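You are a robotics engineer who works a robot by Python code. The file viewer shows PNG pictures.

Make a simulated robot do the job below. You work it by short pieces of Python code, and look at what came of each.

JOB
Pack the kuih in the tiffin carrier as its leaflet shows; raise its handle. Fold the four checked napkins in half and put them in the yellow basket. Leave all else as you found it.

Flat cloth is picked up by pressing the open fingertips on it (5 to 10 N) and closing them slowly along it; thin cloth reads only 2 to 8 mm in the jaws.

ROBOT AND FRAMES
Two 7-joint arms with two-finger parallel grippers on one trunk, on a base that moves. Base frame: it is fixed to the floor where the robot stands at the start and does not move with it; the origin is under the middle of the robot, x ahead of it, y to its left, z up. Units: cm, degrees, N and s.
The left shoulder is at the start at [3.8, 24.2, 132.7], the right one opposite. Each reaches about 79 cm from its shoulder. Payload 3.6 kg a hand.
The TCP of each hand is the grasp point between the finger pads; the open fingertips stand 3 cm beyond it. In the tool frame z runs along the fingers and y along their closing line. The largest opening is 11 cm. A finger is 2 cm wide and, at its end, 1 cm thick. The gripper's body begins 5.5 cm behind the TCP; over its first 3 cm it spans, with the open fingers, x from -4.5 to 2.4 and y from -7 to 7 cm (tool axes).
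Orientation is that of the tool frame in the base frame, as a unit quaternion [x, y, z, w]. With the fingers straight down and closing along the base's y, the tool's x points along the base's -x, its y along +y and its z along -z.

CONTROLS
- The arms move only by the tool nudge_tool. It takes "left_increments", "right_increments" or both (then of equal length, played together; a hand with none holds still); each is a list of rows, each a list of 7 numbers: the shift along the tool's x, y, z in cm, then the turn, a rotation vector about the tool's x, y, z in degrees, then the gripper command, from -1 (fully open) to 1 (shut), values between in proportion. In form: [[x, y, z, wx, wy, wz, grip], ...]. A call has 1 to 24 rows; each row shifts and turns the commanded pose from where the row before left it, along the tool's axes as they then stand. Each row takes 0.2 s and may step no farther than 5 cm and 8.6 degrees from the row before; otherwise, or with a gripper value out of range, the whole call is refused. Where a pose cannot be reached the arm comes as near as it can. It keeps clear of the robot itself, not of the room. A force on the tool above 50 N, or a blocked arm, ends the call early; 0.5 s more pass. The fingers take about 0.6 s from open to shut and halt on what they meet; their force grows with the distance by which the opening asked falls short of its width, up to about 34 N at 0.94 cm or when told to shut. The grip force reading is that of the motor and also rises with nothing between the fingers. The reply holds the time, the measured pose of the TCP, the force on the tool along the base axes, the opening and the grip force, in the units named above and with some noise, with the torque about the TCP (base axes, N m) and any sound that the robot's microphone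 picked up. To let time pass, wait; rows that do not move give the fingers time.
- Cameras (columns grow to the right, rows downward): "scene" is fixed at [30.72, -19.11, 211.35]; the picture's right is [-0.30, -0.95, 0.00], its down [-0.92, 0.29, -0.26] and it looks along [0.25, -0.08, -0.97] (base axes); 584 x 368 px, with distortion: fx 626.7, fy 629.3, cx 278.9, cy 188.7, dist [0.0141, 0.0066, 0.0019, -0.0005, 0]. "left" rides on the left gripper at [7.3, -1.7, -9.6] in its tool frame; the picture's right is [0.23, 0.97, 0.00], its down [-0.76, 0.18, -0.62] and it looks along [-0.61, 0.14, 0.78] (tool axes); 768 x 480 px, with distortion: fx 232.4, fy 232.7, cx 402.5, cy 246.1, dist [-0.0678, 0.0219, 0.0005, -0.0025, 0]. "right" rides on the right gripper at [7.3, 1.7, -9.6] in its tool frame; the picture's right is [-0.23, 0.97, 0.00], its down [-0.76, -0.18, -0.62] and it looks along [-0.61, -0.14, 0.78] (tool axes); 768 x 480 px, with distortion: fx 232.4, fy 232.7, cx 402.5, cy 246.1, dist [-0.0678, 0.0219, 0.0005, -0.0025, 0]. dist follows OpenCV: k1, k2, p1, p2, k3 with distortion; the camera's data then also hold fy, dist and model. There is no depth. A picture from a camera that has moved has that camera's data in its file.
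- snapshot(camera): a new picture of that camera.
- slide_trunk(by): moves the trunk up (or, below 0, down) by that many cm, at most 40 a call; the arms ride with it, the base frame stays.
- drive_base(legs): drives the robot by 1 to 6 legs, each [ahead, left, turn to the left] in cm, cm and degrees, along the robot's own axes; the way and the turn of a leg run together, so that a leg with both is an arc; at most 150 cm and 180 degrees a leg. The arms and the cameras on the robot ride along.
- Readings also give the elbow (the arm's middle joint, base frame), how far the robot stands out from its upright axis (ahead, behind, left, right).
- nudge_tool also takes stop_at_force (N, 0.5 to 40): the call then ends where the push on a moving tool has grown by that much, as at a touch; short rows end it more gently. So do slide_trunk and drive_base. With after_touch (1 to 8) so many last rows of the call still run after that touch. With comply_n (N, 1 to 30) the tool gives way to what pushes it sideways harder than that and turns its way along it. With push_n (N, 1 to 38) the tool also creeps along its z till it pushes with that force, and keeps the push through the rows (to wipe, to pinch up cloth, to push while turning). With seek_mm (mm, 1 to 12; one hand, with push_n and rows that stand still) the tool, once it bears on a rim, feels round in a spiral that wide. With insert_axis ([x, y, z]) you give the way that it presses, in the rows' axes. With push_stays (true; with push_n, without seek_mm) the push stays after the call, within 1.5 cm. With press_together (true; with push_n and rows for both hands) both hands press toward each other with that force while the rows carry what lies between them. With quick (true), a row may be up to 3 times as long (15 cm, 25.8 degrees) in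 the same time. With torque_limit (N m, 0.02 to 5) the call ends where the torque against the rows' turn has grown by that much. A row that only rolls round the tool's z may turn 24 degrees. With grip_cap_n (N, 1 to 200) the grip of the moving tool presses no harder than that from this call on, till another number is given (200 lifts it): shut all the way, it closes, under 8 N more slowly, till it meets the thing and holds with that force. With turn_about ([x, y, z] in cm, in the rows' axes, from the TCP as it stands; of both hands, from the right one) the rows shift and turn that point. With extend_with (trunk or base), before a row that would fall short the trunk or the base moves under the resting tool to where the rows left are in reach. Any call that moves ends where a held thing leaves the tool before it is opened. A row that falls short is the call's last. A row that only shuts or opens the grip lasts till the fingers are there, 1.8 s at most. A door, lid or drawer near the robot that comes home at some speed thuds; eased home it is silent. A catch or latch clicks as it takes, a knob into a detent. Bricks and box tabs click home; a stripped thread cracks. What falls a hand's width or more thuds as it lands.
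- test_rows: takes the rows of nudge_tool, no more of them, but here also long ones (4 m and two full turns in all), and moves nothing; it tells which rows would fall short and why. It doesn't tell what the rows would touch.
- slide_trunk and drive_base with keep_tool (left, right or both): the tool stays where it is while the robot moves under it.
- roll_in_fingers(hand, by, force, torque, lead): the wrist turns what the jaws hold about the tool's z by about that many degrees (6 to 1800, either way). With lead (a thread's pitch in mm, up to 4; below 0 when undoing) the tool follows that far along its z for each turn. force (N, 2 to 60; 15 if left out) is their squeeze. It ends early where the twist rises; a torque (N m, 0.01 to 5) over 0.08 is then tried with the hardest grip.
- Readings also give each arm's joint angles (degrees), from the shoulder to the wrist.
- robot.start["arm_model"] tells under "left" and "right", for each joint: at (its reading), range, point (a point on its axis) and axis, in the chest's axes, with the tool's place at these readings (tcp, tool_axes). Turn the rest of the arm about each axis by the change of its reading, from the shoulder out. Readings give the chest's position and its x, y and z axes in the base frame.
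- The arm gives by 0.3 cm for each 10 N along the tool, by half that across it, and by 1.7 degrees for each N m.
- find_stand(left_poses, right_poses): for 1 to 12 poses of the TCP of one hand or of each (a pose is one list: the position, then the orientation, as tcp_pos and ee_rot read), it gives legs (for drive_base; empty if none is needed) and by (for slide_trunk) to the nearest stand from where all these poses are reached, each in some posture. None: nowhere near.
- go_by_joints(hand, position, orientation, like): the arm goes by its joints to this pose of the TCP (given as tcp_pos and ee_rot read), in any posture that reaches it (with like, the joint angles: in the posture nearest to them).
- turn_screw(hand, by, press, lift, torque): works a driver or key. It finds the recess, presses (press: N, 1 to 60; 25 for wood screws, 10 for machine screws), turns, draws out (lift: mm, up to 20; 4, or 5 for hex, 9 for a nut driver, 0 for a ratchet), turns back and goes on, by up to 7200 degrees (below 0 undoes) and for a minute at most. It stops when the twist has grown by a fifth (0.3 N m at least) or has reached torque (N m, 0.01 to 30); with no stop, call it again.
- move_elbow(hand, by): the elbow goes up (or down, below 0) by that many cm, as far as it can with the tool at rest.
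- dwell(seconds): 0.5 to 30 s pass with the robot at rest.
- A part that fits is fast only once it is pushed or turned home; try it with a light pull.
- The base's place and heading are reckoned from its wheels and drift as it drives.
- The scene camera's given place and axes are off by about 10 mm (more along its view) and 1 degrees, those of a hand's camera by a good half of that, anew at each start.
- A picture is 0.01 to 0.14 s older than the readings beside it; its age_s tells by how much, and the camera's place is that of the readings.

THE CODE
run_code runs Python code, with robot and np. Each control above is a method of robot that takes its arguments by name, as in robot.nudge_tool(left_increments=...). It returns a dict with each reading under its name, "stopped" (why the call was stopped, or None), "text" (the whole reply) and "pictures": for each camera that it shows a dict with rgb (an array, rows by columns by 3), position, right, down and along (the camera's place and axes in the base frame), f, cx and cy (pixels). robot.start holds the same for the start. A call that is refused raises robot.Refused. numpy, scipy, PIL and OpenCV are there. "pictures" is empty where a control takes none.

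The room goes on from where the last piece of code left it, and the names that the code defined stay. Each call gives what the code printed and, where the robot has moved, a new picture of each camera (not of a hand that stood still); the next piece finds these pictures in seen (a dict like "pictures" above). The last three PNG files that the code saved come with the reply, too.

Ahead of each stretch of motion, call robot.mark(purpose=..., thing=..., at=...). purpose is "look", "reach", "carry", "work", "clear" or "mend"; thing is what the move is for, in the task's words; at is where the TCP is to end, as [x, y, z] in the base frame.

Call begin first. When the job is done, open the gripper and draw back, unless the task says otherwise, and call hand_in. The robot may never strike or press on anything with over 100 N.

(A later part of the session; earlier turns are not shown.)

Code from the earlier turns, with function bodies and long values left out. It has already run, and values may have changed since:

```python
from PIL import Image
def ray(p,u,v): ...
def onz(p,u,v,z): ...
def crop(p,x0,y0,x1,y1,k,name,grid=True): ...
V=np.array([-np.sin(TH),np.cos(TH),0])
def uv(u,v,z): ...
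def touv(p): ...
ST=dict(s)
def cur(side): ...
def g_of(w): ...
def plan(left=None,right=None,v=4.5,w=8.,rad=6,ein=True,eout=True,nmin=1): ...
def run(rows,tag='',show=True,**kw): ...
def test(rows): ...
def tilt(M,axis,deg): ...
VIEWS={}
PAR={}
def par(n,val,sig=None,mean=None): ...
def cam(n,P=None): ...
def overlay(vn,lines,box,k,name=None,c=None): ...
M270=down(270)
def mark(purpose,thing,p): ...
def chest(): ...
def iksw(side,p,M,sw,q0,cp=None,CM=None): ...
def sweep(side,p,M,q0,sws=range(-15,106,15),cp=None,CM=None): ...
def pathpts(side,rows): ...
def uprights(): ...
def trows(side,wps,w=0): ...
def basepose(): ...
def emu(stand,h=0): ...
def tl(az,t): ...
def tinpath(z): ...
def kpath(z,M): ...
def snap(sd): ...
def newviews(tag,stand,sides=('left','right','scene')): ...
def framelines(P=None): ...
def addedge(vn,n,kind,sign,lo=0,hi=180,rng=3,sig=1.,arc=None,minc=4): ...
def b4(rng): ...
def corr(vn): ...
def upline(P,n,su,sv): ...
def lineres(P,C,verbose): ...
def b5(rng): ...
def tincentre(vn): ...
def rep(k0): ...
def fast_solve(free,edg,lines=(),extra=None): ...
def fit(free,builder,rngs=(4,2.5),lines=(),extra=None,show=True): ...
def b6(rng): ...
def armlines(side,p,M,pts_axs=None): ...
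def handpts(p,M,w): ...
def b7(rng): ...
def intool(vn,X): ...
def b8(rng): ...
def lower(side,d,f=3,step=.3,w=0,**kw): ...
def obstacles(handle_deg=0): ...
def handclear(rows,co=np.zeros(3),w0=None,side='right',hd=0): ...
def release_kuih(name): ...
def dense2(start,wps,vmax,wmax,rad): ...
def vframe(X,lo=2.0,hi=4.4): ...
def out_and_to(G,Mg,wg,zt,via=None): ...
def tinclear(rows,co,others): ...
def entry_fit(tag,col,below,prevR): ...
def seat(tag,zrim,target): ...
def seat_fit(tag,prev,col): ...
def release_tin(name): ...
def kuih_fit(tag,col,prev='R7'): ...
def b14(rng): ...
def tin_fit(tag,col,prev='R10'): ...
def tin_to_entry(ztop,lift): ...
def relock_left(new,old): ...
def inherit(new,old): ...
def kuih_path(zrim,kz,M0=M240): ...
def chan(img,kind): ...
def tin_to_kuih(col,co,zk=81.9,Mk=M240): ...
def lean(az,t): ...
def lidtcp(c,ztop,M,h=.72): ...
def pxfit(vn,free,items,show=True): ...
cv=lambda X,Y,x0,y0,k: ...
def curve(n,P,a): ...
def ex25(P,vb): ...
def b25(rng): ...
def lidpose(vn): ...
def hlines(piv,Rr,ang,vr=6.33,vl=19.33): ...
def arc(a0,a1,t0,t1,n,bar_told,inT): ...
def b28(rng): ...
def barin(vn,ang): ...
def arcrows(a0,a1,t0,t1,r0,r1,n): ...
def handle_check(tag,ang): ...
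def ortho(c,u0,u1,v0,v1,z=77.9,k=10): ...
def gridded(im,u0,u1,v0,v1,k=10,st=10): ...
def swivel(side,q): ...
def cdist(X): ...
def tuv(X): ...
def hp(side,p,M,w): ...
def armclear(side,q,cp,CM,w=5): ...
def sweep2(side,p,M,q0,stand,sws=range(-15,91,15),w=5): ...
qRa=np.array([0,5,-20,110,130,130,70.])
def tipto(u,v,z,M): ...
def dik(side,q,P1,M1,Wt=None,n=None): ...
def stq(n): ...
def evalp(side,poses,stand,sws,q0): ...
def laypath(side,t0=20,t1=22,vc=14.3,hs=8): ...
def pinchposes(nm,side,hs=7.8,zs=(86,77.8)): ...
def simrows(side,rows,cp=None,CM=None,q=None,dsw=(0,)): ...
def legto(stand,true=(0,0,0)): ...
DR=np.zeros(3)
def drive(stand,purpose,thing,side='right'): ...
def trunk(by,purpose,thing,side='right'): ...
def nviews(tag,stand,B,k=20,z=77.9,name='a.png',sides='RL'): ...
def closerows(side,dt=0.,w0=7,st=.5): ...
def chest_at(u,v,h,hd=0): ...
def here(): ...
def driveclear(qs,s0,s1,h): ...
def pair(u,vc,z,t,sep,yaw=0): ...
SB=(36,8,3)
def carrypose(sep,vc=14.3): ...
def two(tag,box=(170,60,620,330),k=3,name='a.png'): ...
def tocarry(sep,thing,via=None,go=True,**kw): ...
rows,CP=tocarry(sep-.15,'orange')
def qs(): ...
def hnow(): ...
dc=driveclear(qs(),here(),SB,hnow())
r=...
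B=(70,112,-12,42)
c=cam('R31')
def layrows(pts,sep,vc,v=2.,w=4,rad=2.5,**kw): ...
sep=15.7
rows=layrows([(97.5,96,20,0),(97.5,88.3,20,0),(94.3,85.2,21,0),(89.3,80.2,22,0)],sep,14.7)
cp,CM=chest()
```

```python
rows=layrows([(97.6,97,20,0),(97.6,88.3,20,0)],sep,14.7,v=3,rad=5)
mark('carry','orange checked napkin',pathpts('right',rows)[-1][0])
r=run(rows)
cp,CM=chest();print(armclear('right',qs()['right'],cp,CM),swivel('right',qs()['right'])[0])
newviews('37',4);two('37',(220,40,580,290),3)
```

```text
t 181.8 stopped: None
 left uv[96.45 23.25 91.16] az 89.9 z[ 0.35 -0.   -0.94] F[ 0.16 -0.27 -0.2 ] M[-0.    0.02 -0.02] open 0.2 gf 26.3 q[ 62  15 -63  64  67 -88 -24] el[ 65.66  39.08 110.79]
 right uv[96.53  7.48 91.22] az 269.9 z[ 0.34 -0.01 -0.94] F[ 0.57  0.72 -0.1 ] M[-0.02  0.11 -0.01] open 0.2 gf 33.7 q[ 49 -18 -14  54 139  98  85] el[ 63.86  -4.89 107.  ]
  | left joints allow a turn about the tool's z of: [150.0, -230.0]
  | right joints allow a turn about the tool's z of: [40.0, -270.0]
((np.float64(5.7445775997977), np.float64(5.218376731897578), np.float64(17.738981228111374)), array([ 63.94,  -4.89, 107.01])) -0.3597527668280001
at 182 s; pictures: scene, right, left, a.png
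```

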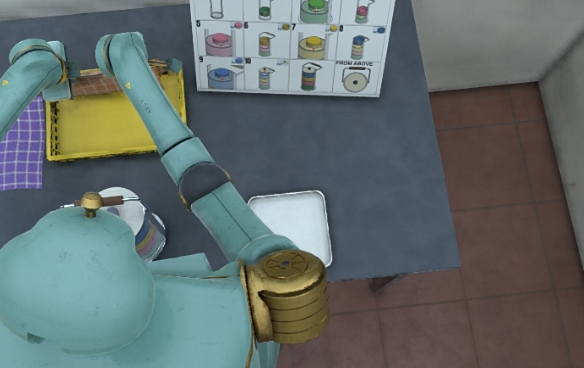

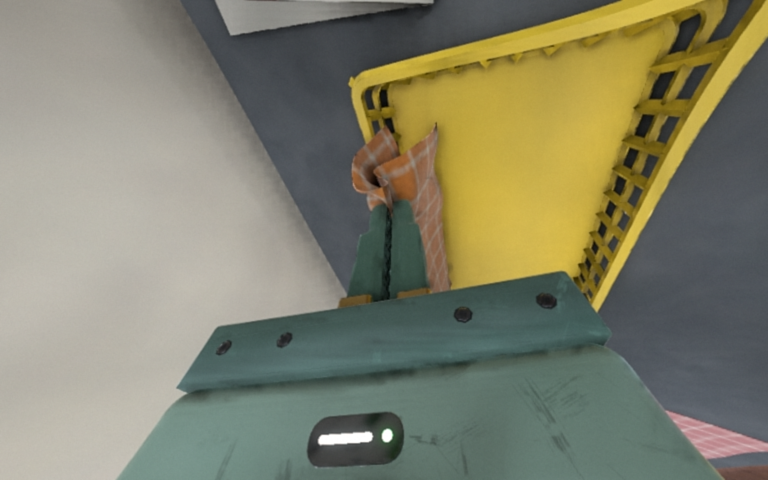

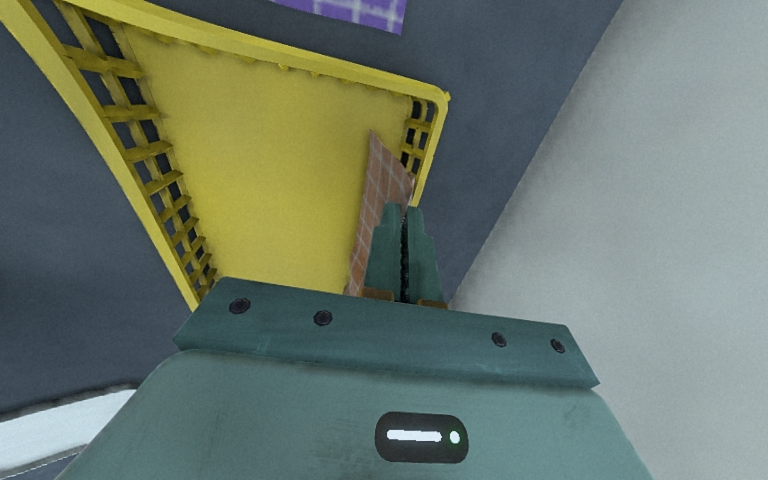

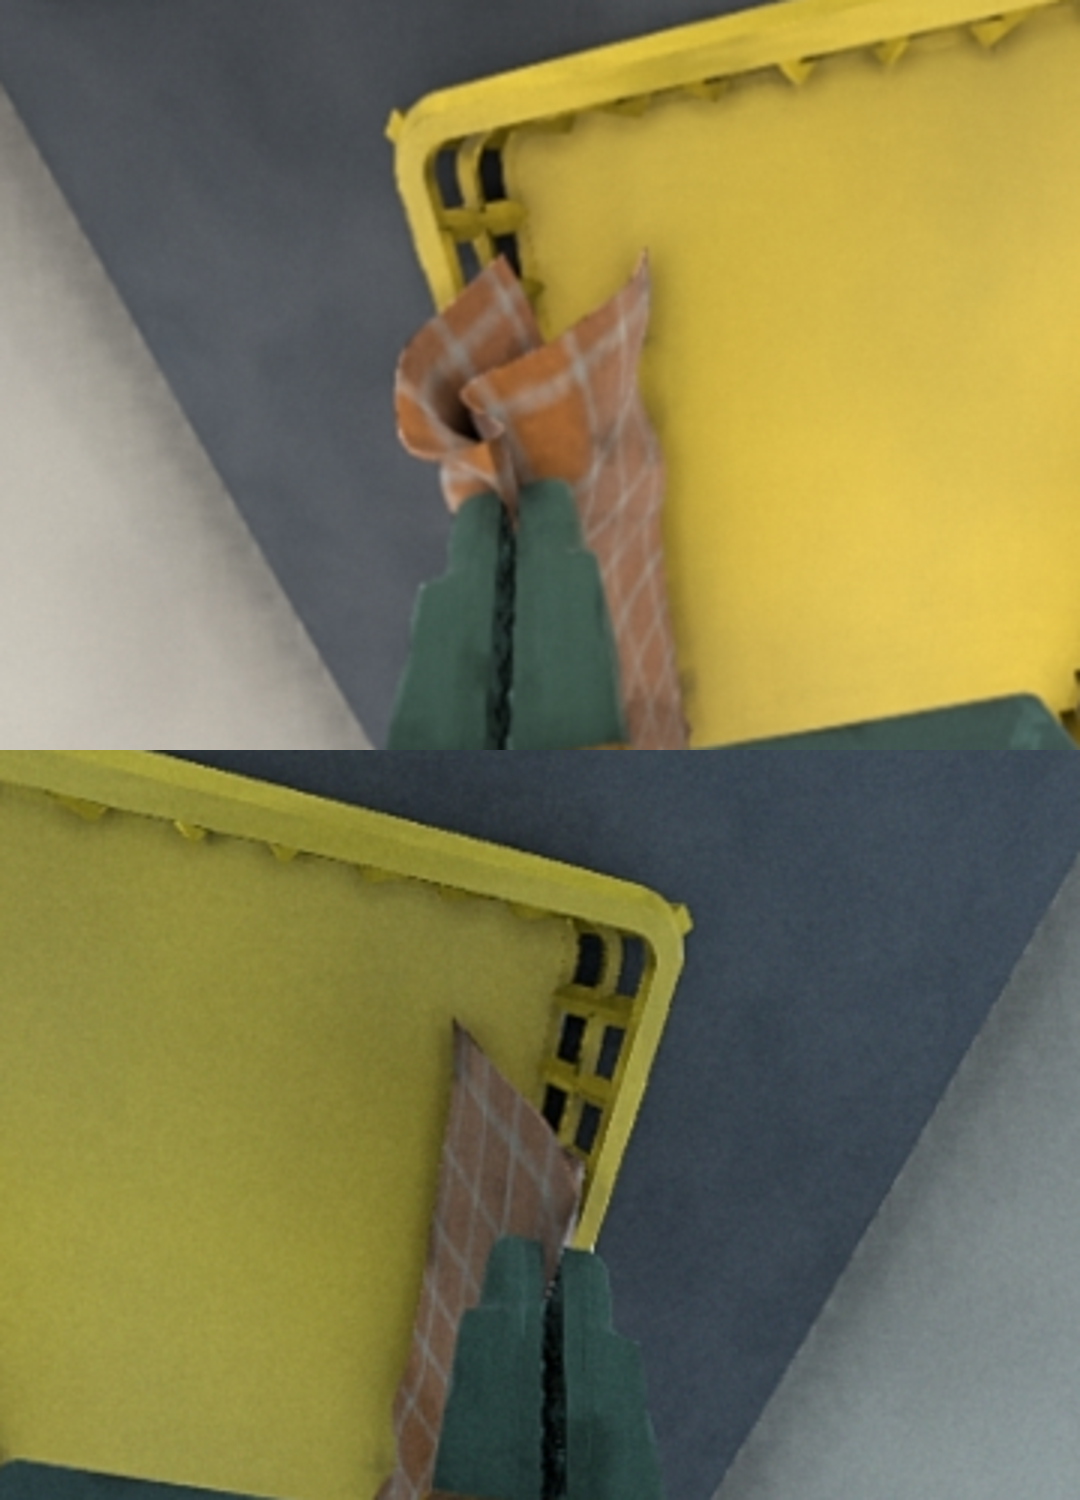

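```python
rows=layrows([(94.2,86,19,0),(88.8,80.2,18,0)],sep,14.7,v=1.3,rad=2)
test(rows);simrows('right',rows)
mark('carry','orange checked napkin',pathpts('right',rows)[-1][0])
r=run(rows)
cp,CM=chest();print(armclear('right',qs()['right'],cp,CM),swivel('right',qs()['right'])[0])
newviews('38',4);two('38',(220,40,580,290),3)
```

```text
11 rows: every row is in reach
right clear (np.float64(2.2), 11, array([8.2, 2.2, 8.3])) margin 5 sw [-0. -1. -1. -2. -3. -4. -5.] q end [ 29. -16. -19.  69. 136.  97.  87.]
t 184.9 stopped: None
 left uv[87.78 23.05 83.09] az 89.9 z[ 0.3   0.   -0.95] F[-0.12  0.08 -0.4 ] M[-0.02 -0.02 -0.02] open 0.2 gf 26.5 q[ 50  22 -67  78  60 -86 -16] el[ 60.86  42.21 106.01]
 right uv[87.79  7.35 83.1 ] az 270.3 z[ 0.31  0.01 -0.95] F[0.33 0.37 0.3 ] M[-0.02  0.09 -0.01] open 0.2 gf 34.5 q[ 31 -12 -26  69 142  98  91] el[ 57.11  -7.86 100.29]
  | left joints allow a turn about the tool's z of: [170.0, -220.0]
  | right joints allow a turn about the tool's z of: [0.0, -280.0]
((np.float64(9.770499569333001), np.float64(3.3128908756346718), np.float64(8.236185473520873)), array([ 57.16,  -7.86, 100.31])) 4.087777653669858
at 185 s; pictures: scene, right, left, a.png
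```

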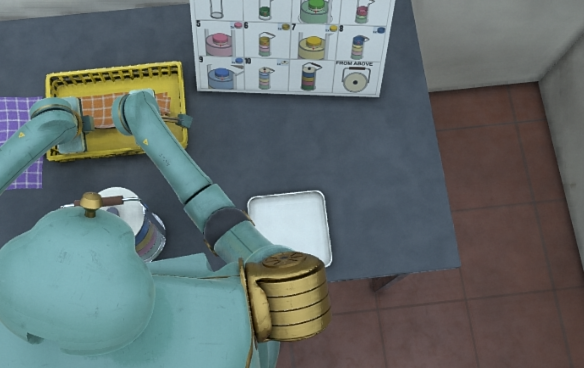

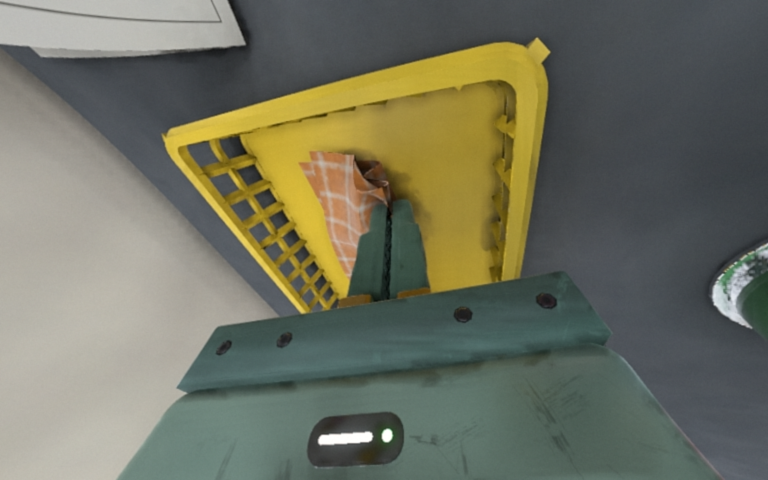

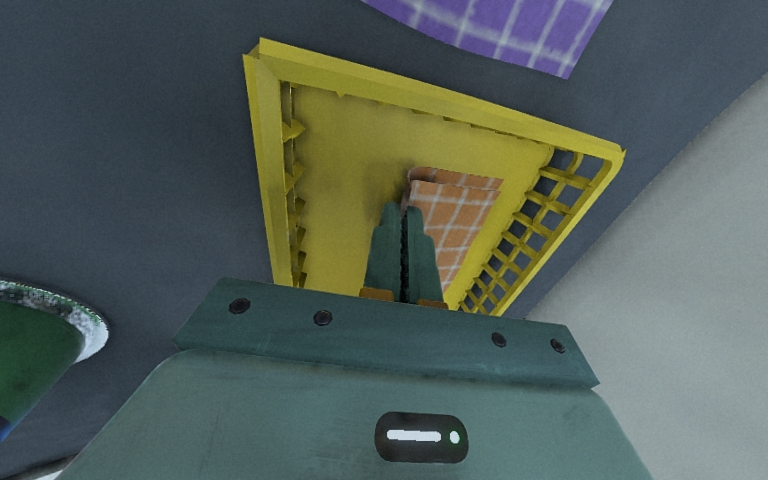

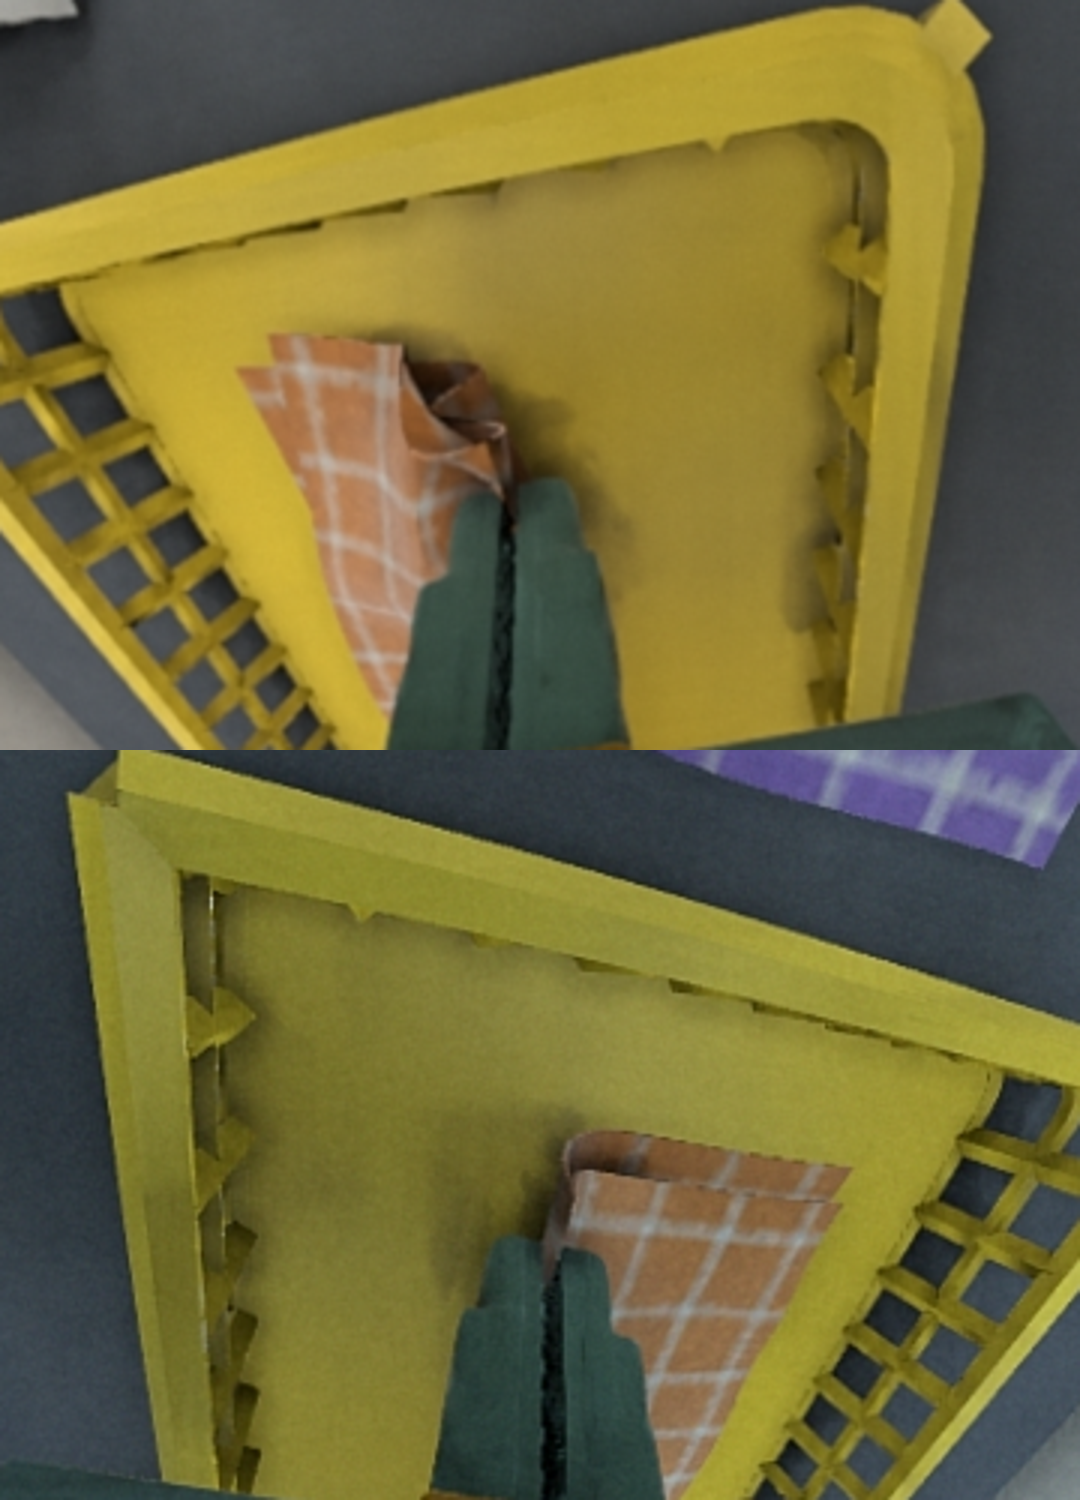

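```python
rows=layrows([(87.5,79.7,18,0)],sep,14.7,v=.8)
mark('carry','orange checked napkin',pathpts('right',rows)[-1][0])
r=run(rows,show=False)
mark('clear','orange checked napkin',cur('right')[0])
r=run({sd:[[0,0,0,0,0,0,g_of(2.8)]] for sd in('left','right')})
cp,CM=chest();print(armclear('right',qs()['right'],cp,CM),swivel('right',qs()['right'])[0])
newviews('39',4);two('39',(250,100,530,290),4)
```

```text
t 187.0 stopped: None
 left uv[86.58 22.94 82.54] az 90.1 z[ 0.31 -0.   -0.95] F[ 0.31 -0.04 -0.2 ] M[0.03 0.02 0.  ] open 2.81 gf 0.0 q[ 48  23 -67  81  59 -86 -14] el[ 60.13  42.79 105.51]
 right uv[86.5   7.3  82.59] az 269.8 z[ 0.31 -0.   -0.95] F[ 0.33 -0.14  0.4 ] M[0.04 0.08 0.01] open 2.81 gf 0.1 q[ 29 -10 -28  72 142 100  93] el[56.42 -8.49 99.74]
  | left joints allow a turn about the tool's z of: [170.0, -220.0]
  | right joints allow a turn about the tool's z of: [0.0, -280.0]
((np.float64(10.60189650335688), np.float64(2.864968639338324), np.float64(6.978871439014499)), array([56.46, -8.47, 99.73])) 5.912587550423033
at 187 s; pictures: scene, right, left, a.png
```

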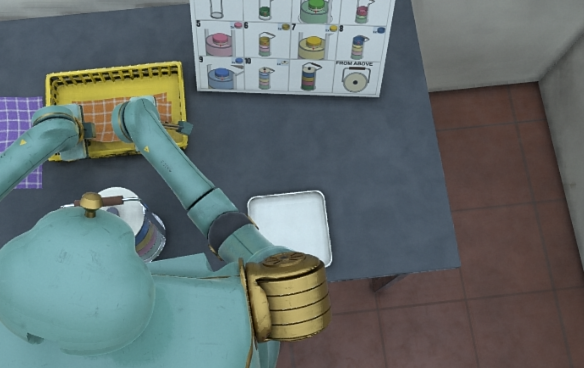

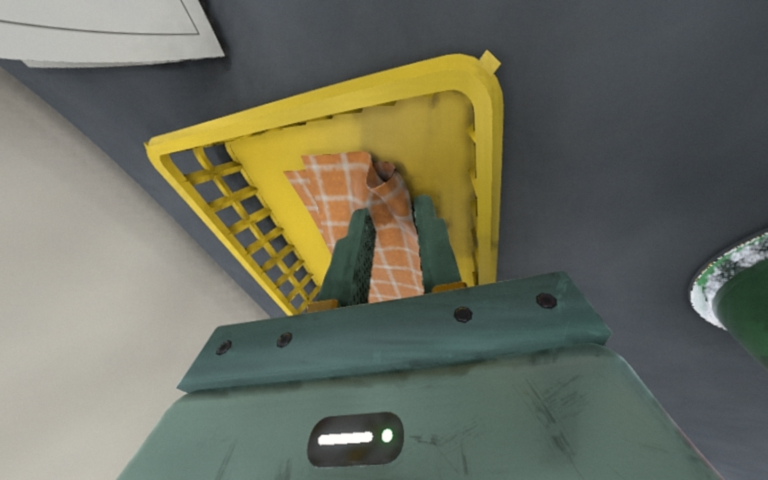

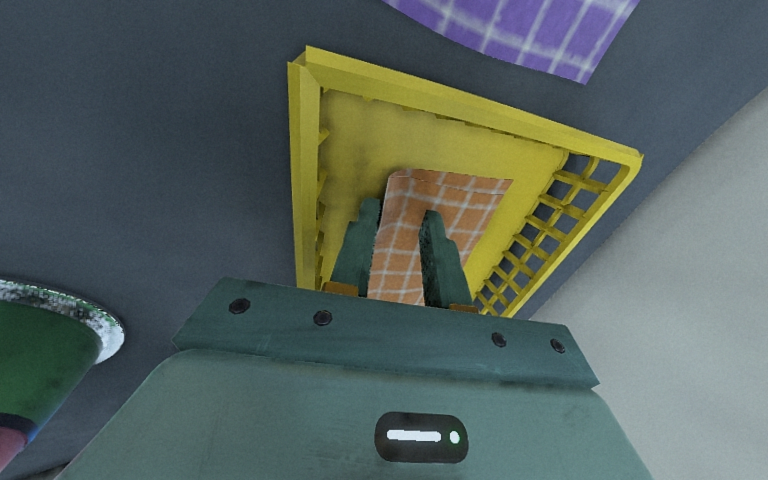

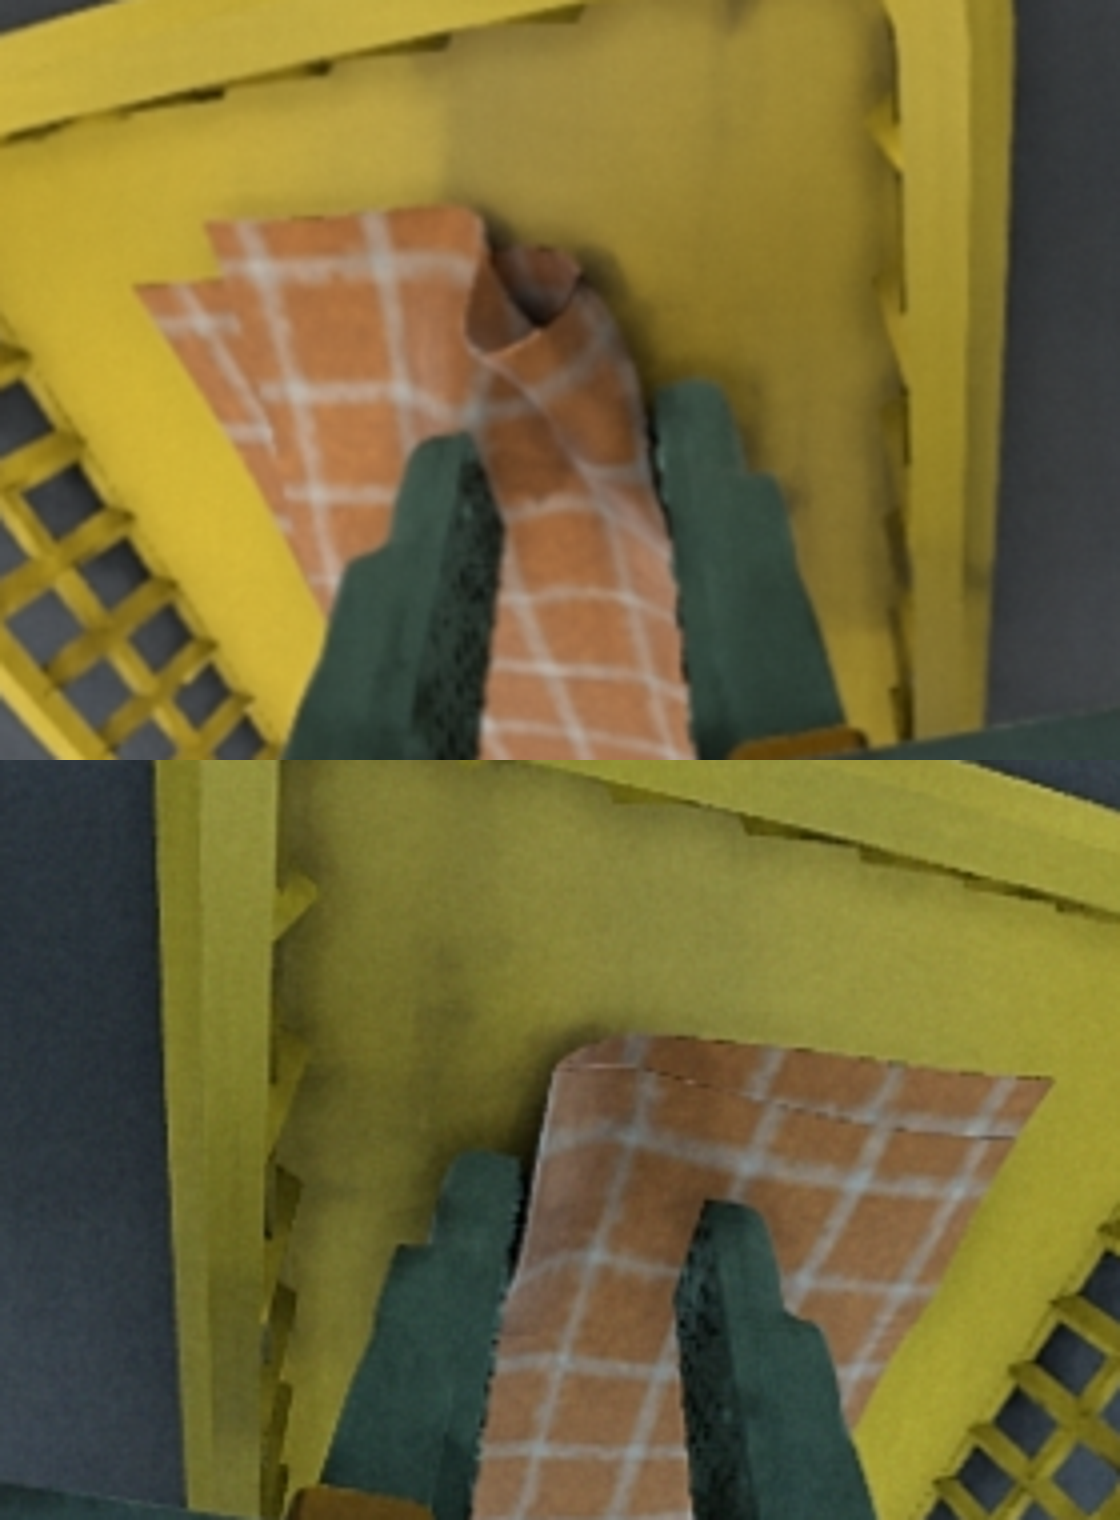

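```python
rows=layrows([(86.7,82.6,18,2.8),(88.5,89,19,4)],sep,14.7,v=1.6,rad=1.5)
simrows('right',rows)
mark('clear','orange checked napkin',pathpts('right',rows)[-1][0])
r=run(rows)
newviews('40',4);two('40',(270,40,550,250),4)
B=(78,106,-4,34)
Image.fromarray(np.hstack([gridded(ortho(cam(n),*B,z=78.5,k=20),*B,k=20,st=5) for n in('R40','L40')])).save('b.png')
```

```text
right clear (np.float64(2.9), 2, array([11.1,  2.9,  6.6])) margin 13 sw [ 6.  6.  7.  9. 10. 11. 12. 13. 13. 13.] q end [ 36.  -7. -33.  83. 138. 121.  85.]
t 189.1 stopped: None
 left uv[87.47 23.07 91.81] az 90.2 z[ 0.33 -0.   -0.94] F[ 0.12 -0.08 -0.4 ] M[ 0.   -0.01 -0.01] open 4.0 gf 0.0 q[  54   26  -64   92   71 -101   -6] el[ 61.81  44.55 108.5 ]
 right uv[87.47  7.39 91.69] az 269.9 z[ 0.33 -0.   -0.95] F[ 0.27  0.16 -0.1 ] M[-0.01  0.04  0.  ] open 4.0 gf 0.1 q[ 35  -8 -32  83 137 121  84] el[ 59.39  -9.55 101.21]
  | left joints allow a turn about the tool's z of: [170.0, -210.0]
  | right joints allow a turn about the tool's z of: [30.0, -280.0]
at 189 s; pictures: scene, right, left, a.png, b.png
```

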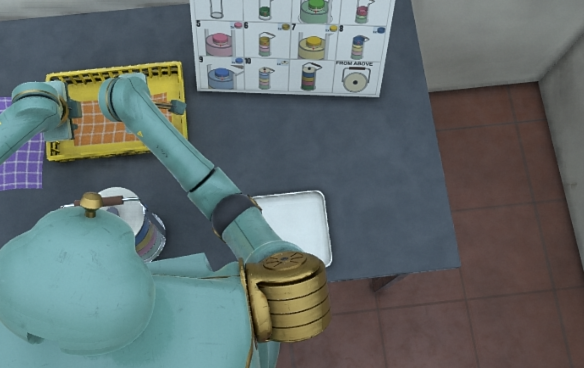

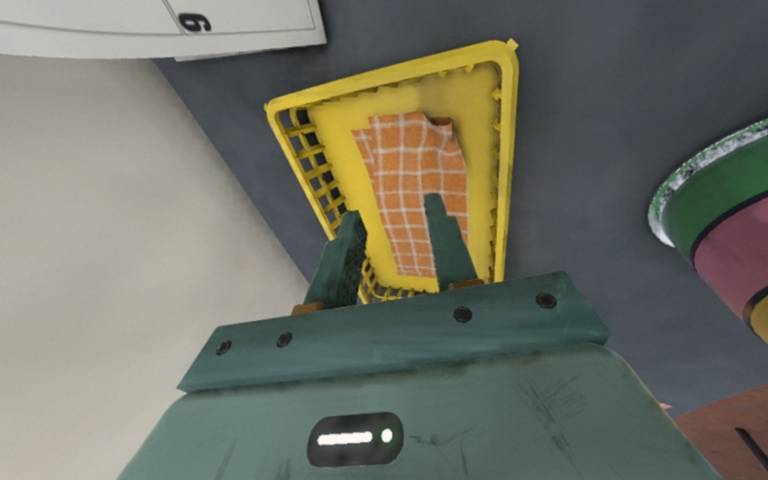

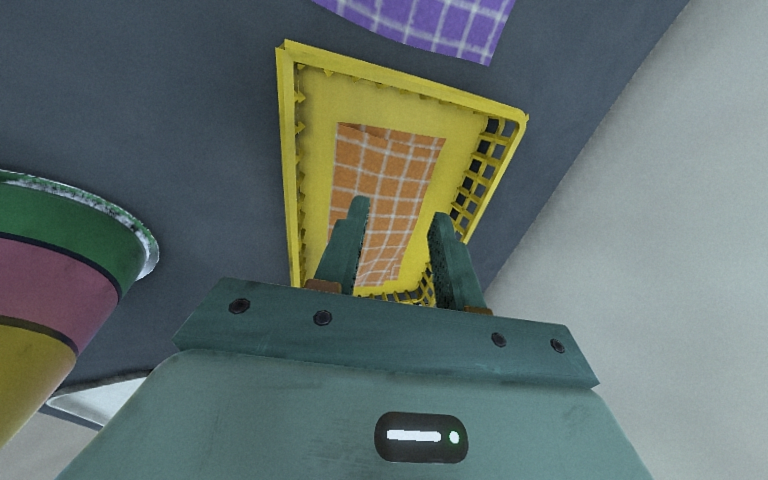

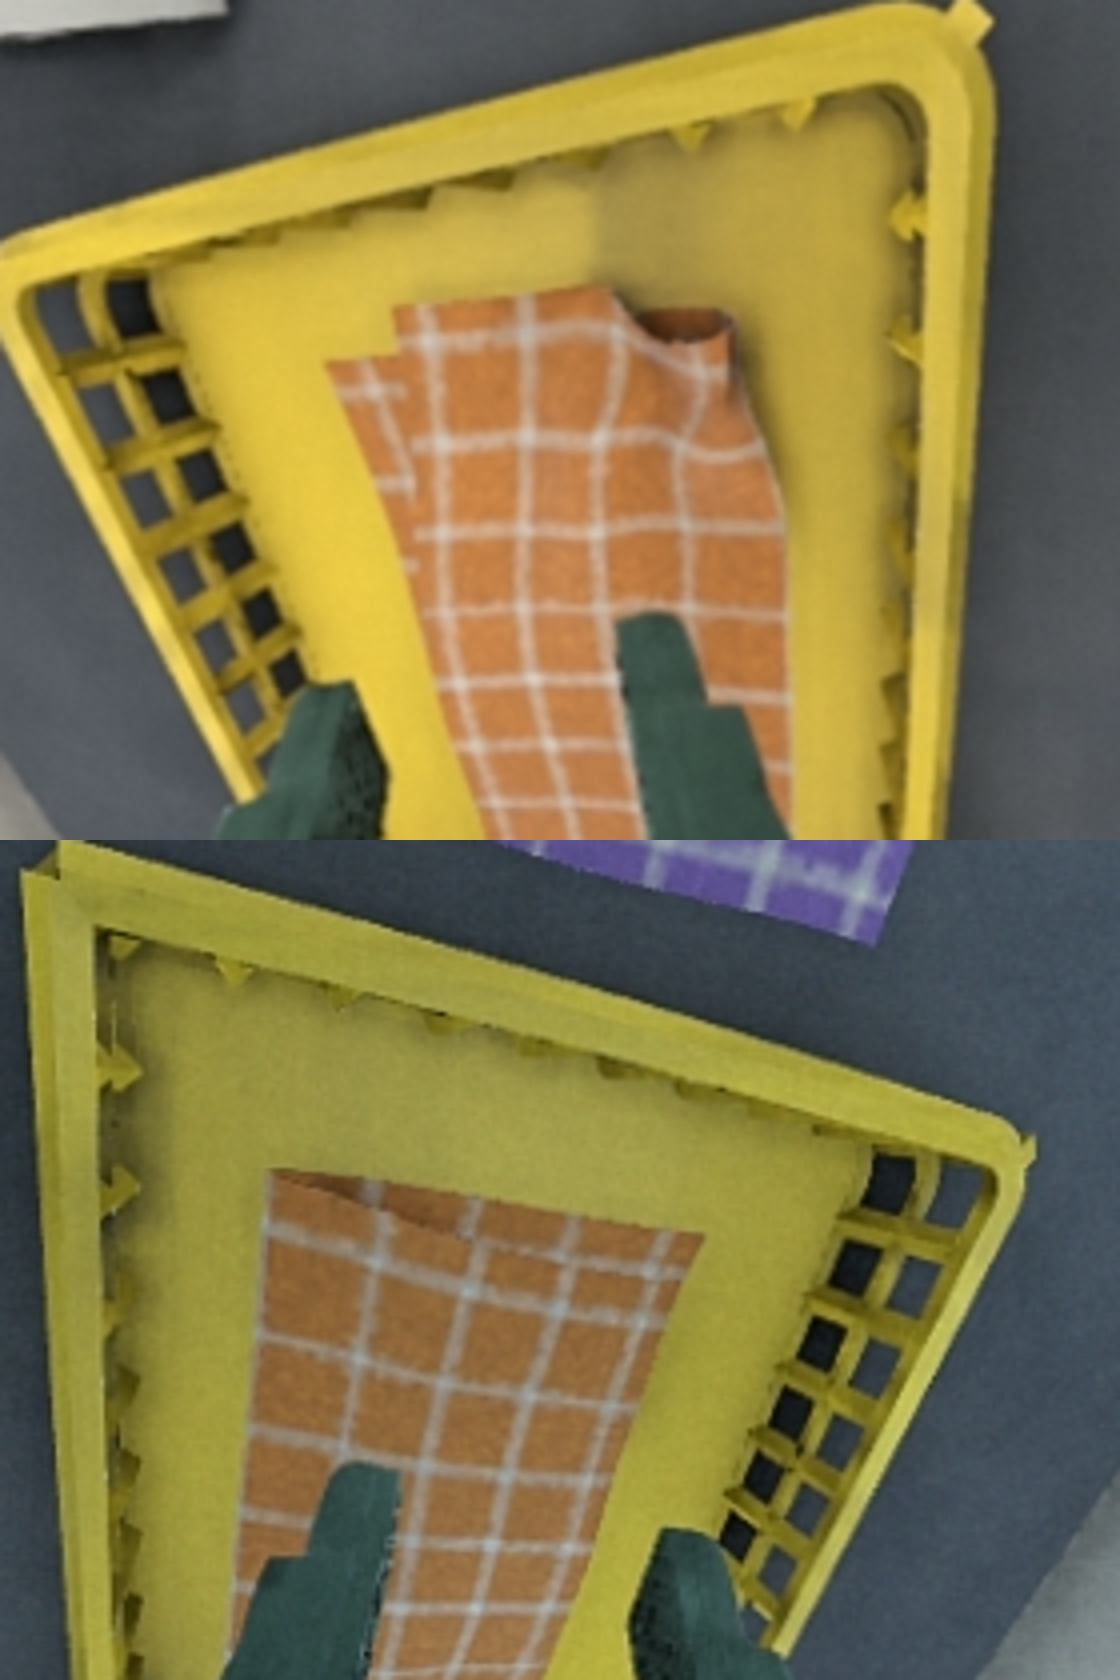

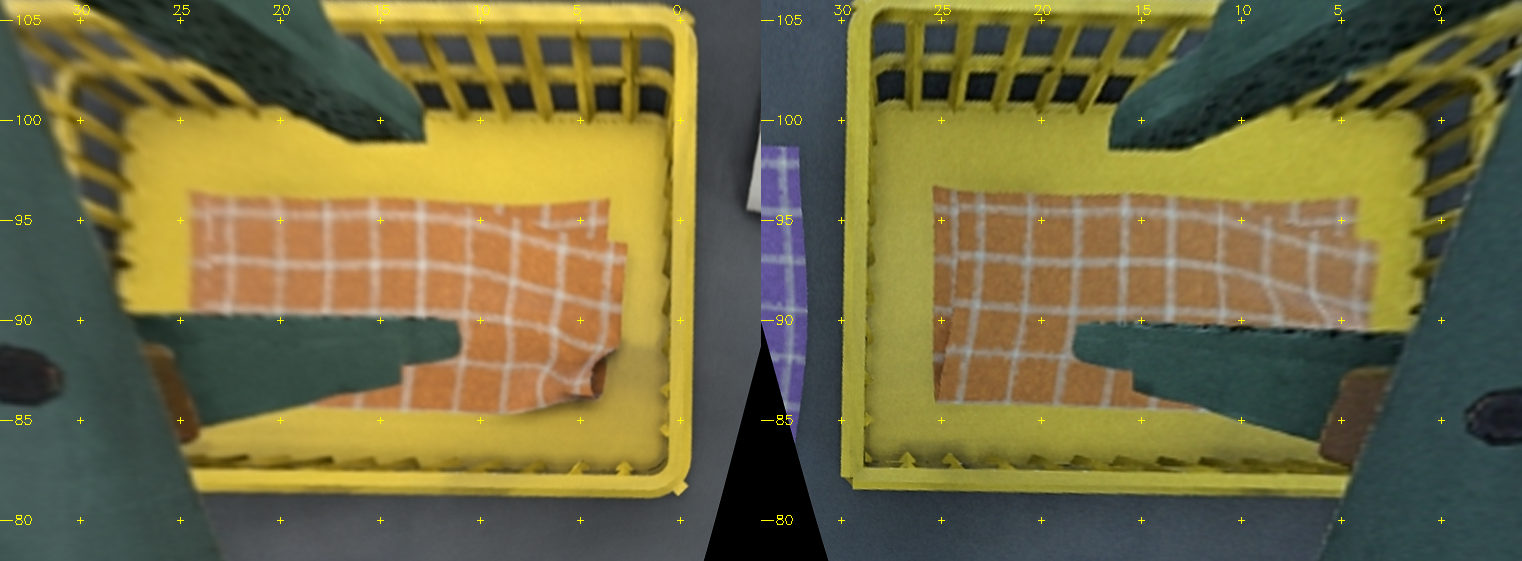

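```python
ims=[snap('right')['rgb'].astype(float) for _ in range(6)];av=np.mean(ims,0).round().astype(np.uint8)
crop(av,340,95,490,215,9,'a.png')
ims=[snap('left')['rgb'].astype(float) for _ in range(6)];avl=np.mean(ims,0).round().astype(np.uint8)
crop(avl,320,215,450,310,10,'b.png')
c=cam('R40');print(touv(c['position']))
for nm,px in dict(foldfloor=(452.5,118),top1=(451,124),top2=(436,125),foot=(422,112),cornerT=(368.5,116.5),cornerB=(352,130),topin=(452,137)).items():
    print(nm,[touv(onz(c,*px,z)) for z in(78.4,79.4,80.4)])
```

```text
[ 82.57  -0.56 100.15]
foldfloor [array([86.11,  4.06, 78.4 ]), array([85.95,  3.85, 79.4 ]), array([85.78,  3.64, 80.4 ])]
top1 [array([86.29,  4.52, 78.4 ]), array([86.12,  4.29, 79.4 ]), array([85.95,  4.05, 80.4 ])]
top2 [array([87.6 ,  4.41, 78.4 ]), array([87.37,  4.18, 79.4 ]), array([87.14,  3.96, 80.4 ])]
foot [array([88.65,  3.18, 78.4 ]), array([88.37,  3.01, 79.4 ]), array([88.09,  2.84, 80.4 ])]
cornerT [array([93.78,  2.7 , 78.4 ]), array([93.27,  2.55, 79.4 ]), array([92.75,  2.4 , 80.4 ])]
cornerB [array([95.97,  3.57, 78.4 ]), array([95.36,  3.38, 79.4 ]), array([94.74,  3.19, 80.4 ])]
topin [array([86.32,  5.61, 78.4 ]), array([86.15,  5.33, 79.4 ]), array([85.97,  5.05, 80.4 ])]
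at 189 s; pictures: a.png, b.png
```

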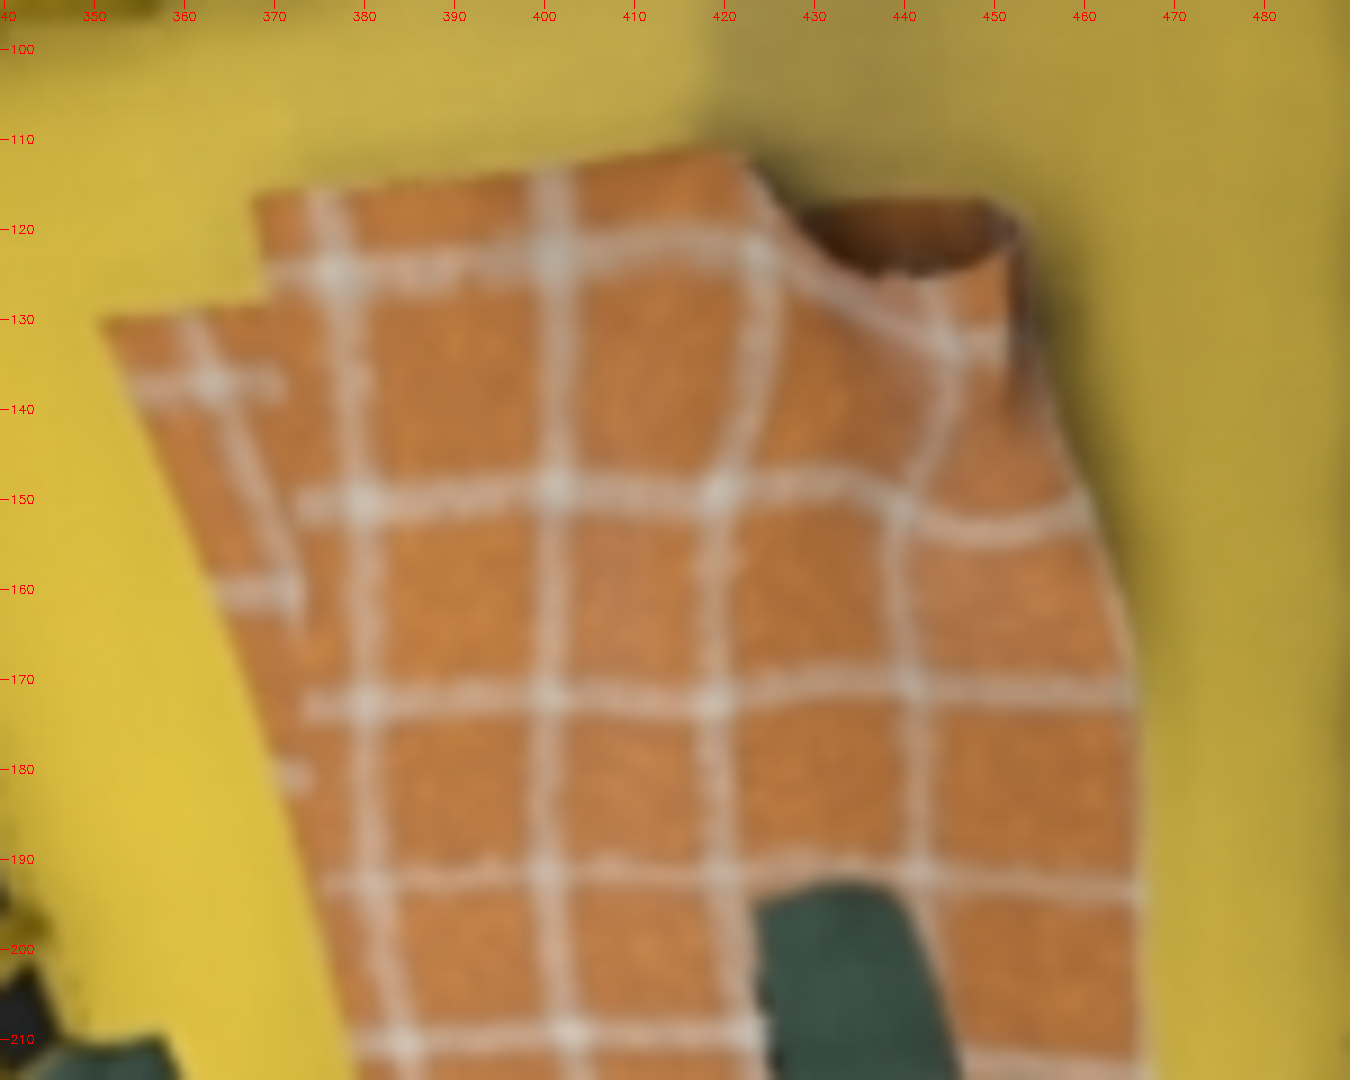

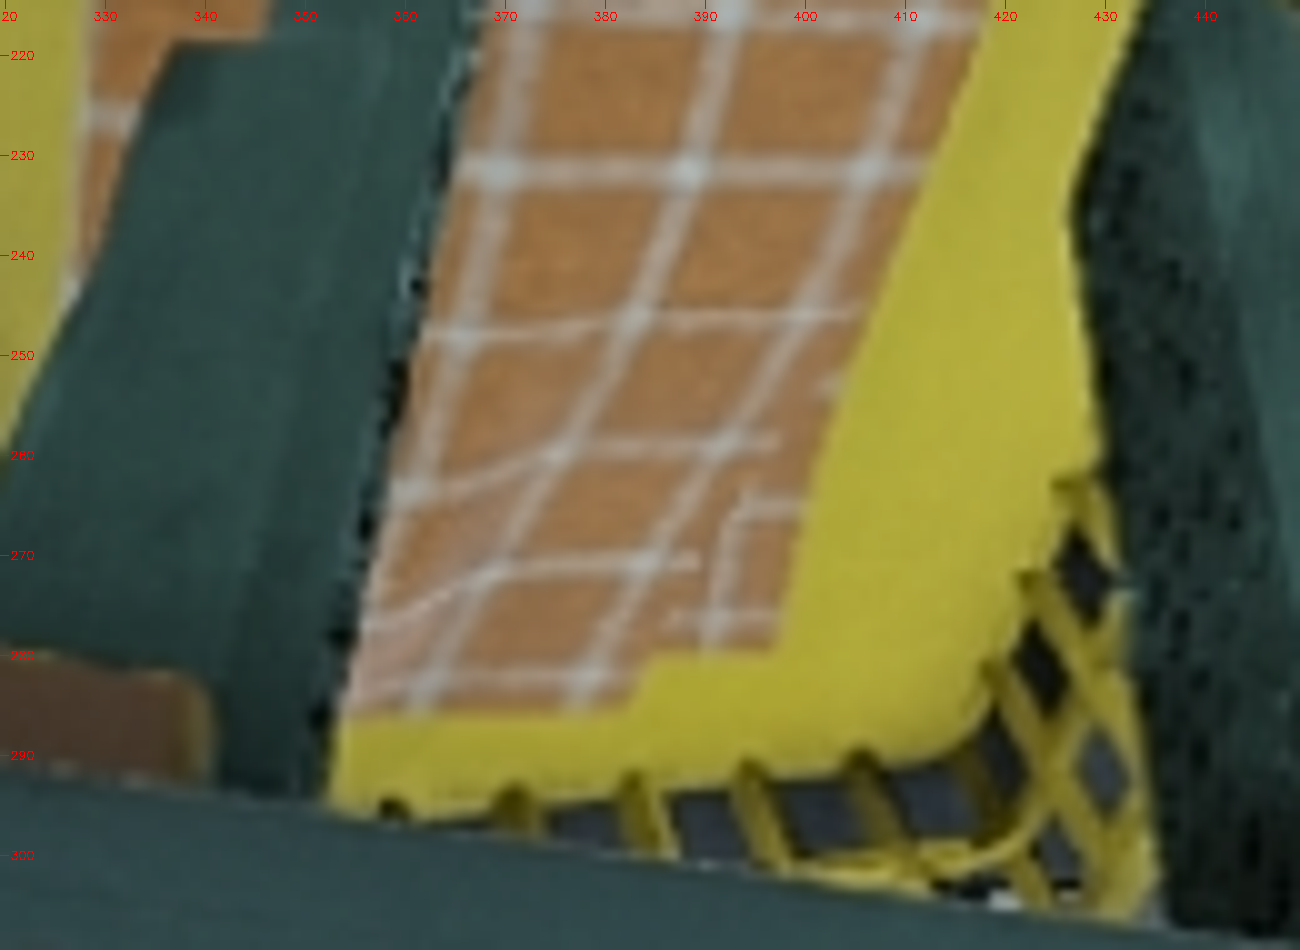

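```python
Mt=tilt(M270,V,-16);co=corr('R40')
def tp(u,v,z,M=None,co=None): return uv(u,v,z)-3*M[:,2]-co
rows=plan(right=[(tp(85.9,5.0,84,Mt,co),Mt,0),(tp(85.8,5.0,81.1,Mt,co),Mt,0),(tp(87.3,5.0,79.7,Mt,co),Mt,0),(tp(89.2,5.1,78.95,Mt,co),Mt,0)],v=lambda X:np.where(X[:,2]>85,1.6,.7),rad=1.)
test(rows);simrows('right',rows)
mark('mend','orange checked napkin (smooth the fold)',pathpts('right',rows)[-1][0])
r=run(rows)
newviews('41',4);crop(VIEWS['R41']['pic'],280,120,480,280,6,'a.png');crop(VIEWS['L41']['pic'],320,215,450,310,10,'b.png')
```

```text
14 rows: every row is in reach
right clear (np.float64(3.9), 7, array([12.5,  3.9,  6.9])) margin 13 sw [13. 11.  8.  7.  6.  5.] q end [ 32. -10. -25.  67. 145.  98.  90.]
t 192.3 stopped: None
 right uv[88.13  5.67 81.88] az 269.8 z[ 0.28  0.   -0.96] F[ 0.22 -0.06  0.5 ] M[0.02 0.06 0.01] open 0.0 gf 26.5 q[ 32 -10 -25  67 145  98  91] el[ 57.69  -8.77 100.4 ]
  | right joints allow a turn about the tool's z of: [10.0, -270.0]
at 192 s; pictures: scene, right, a.png, b.png
```

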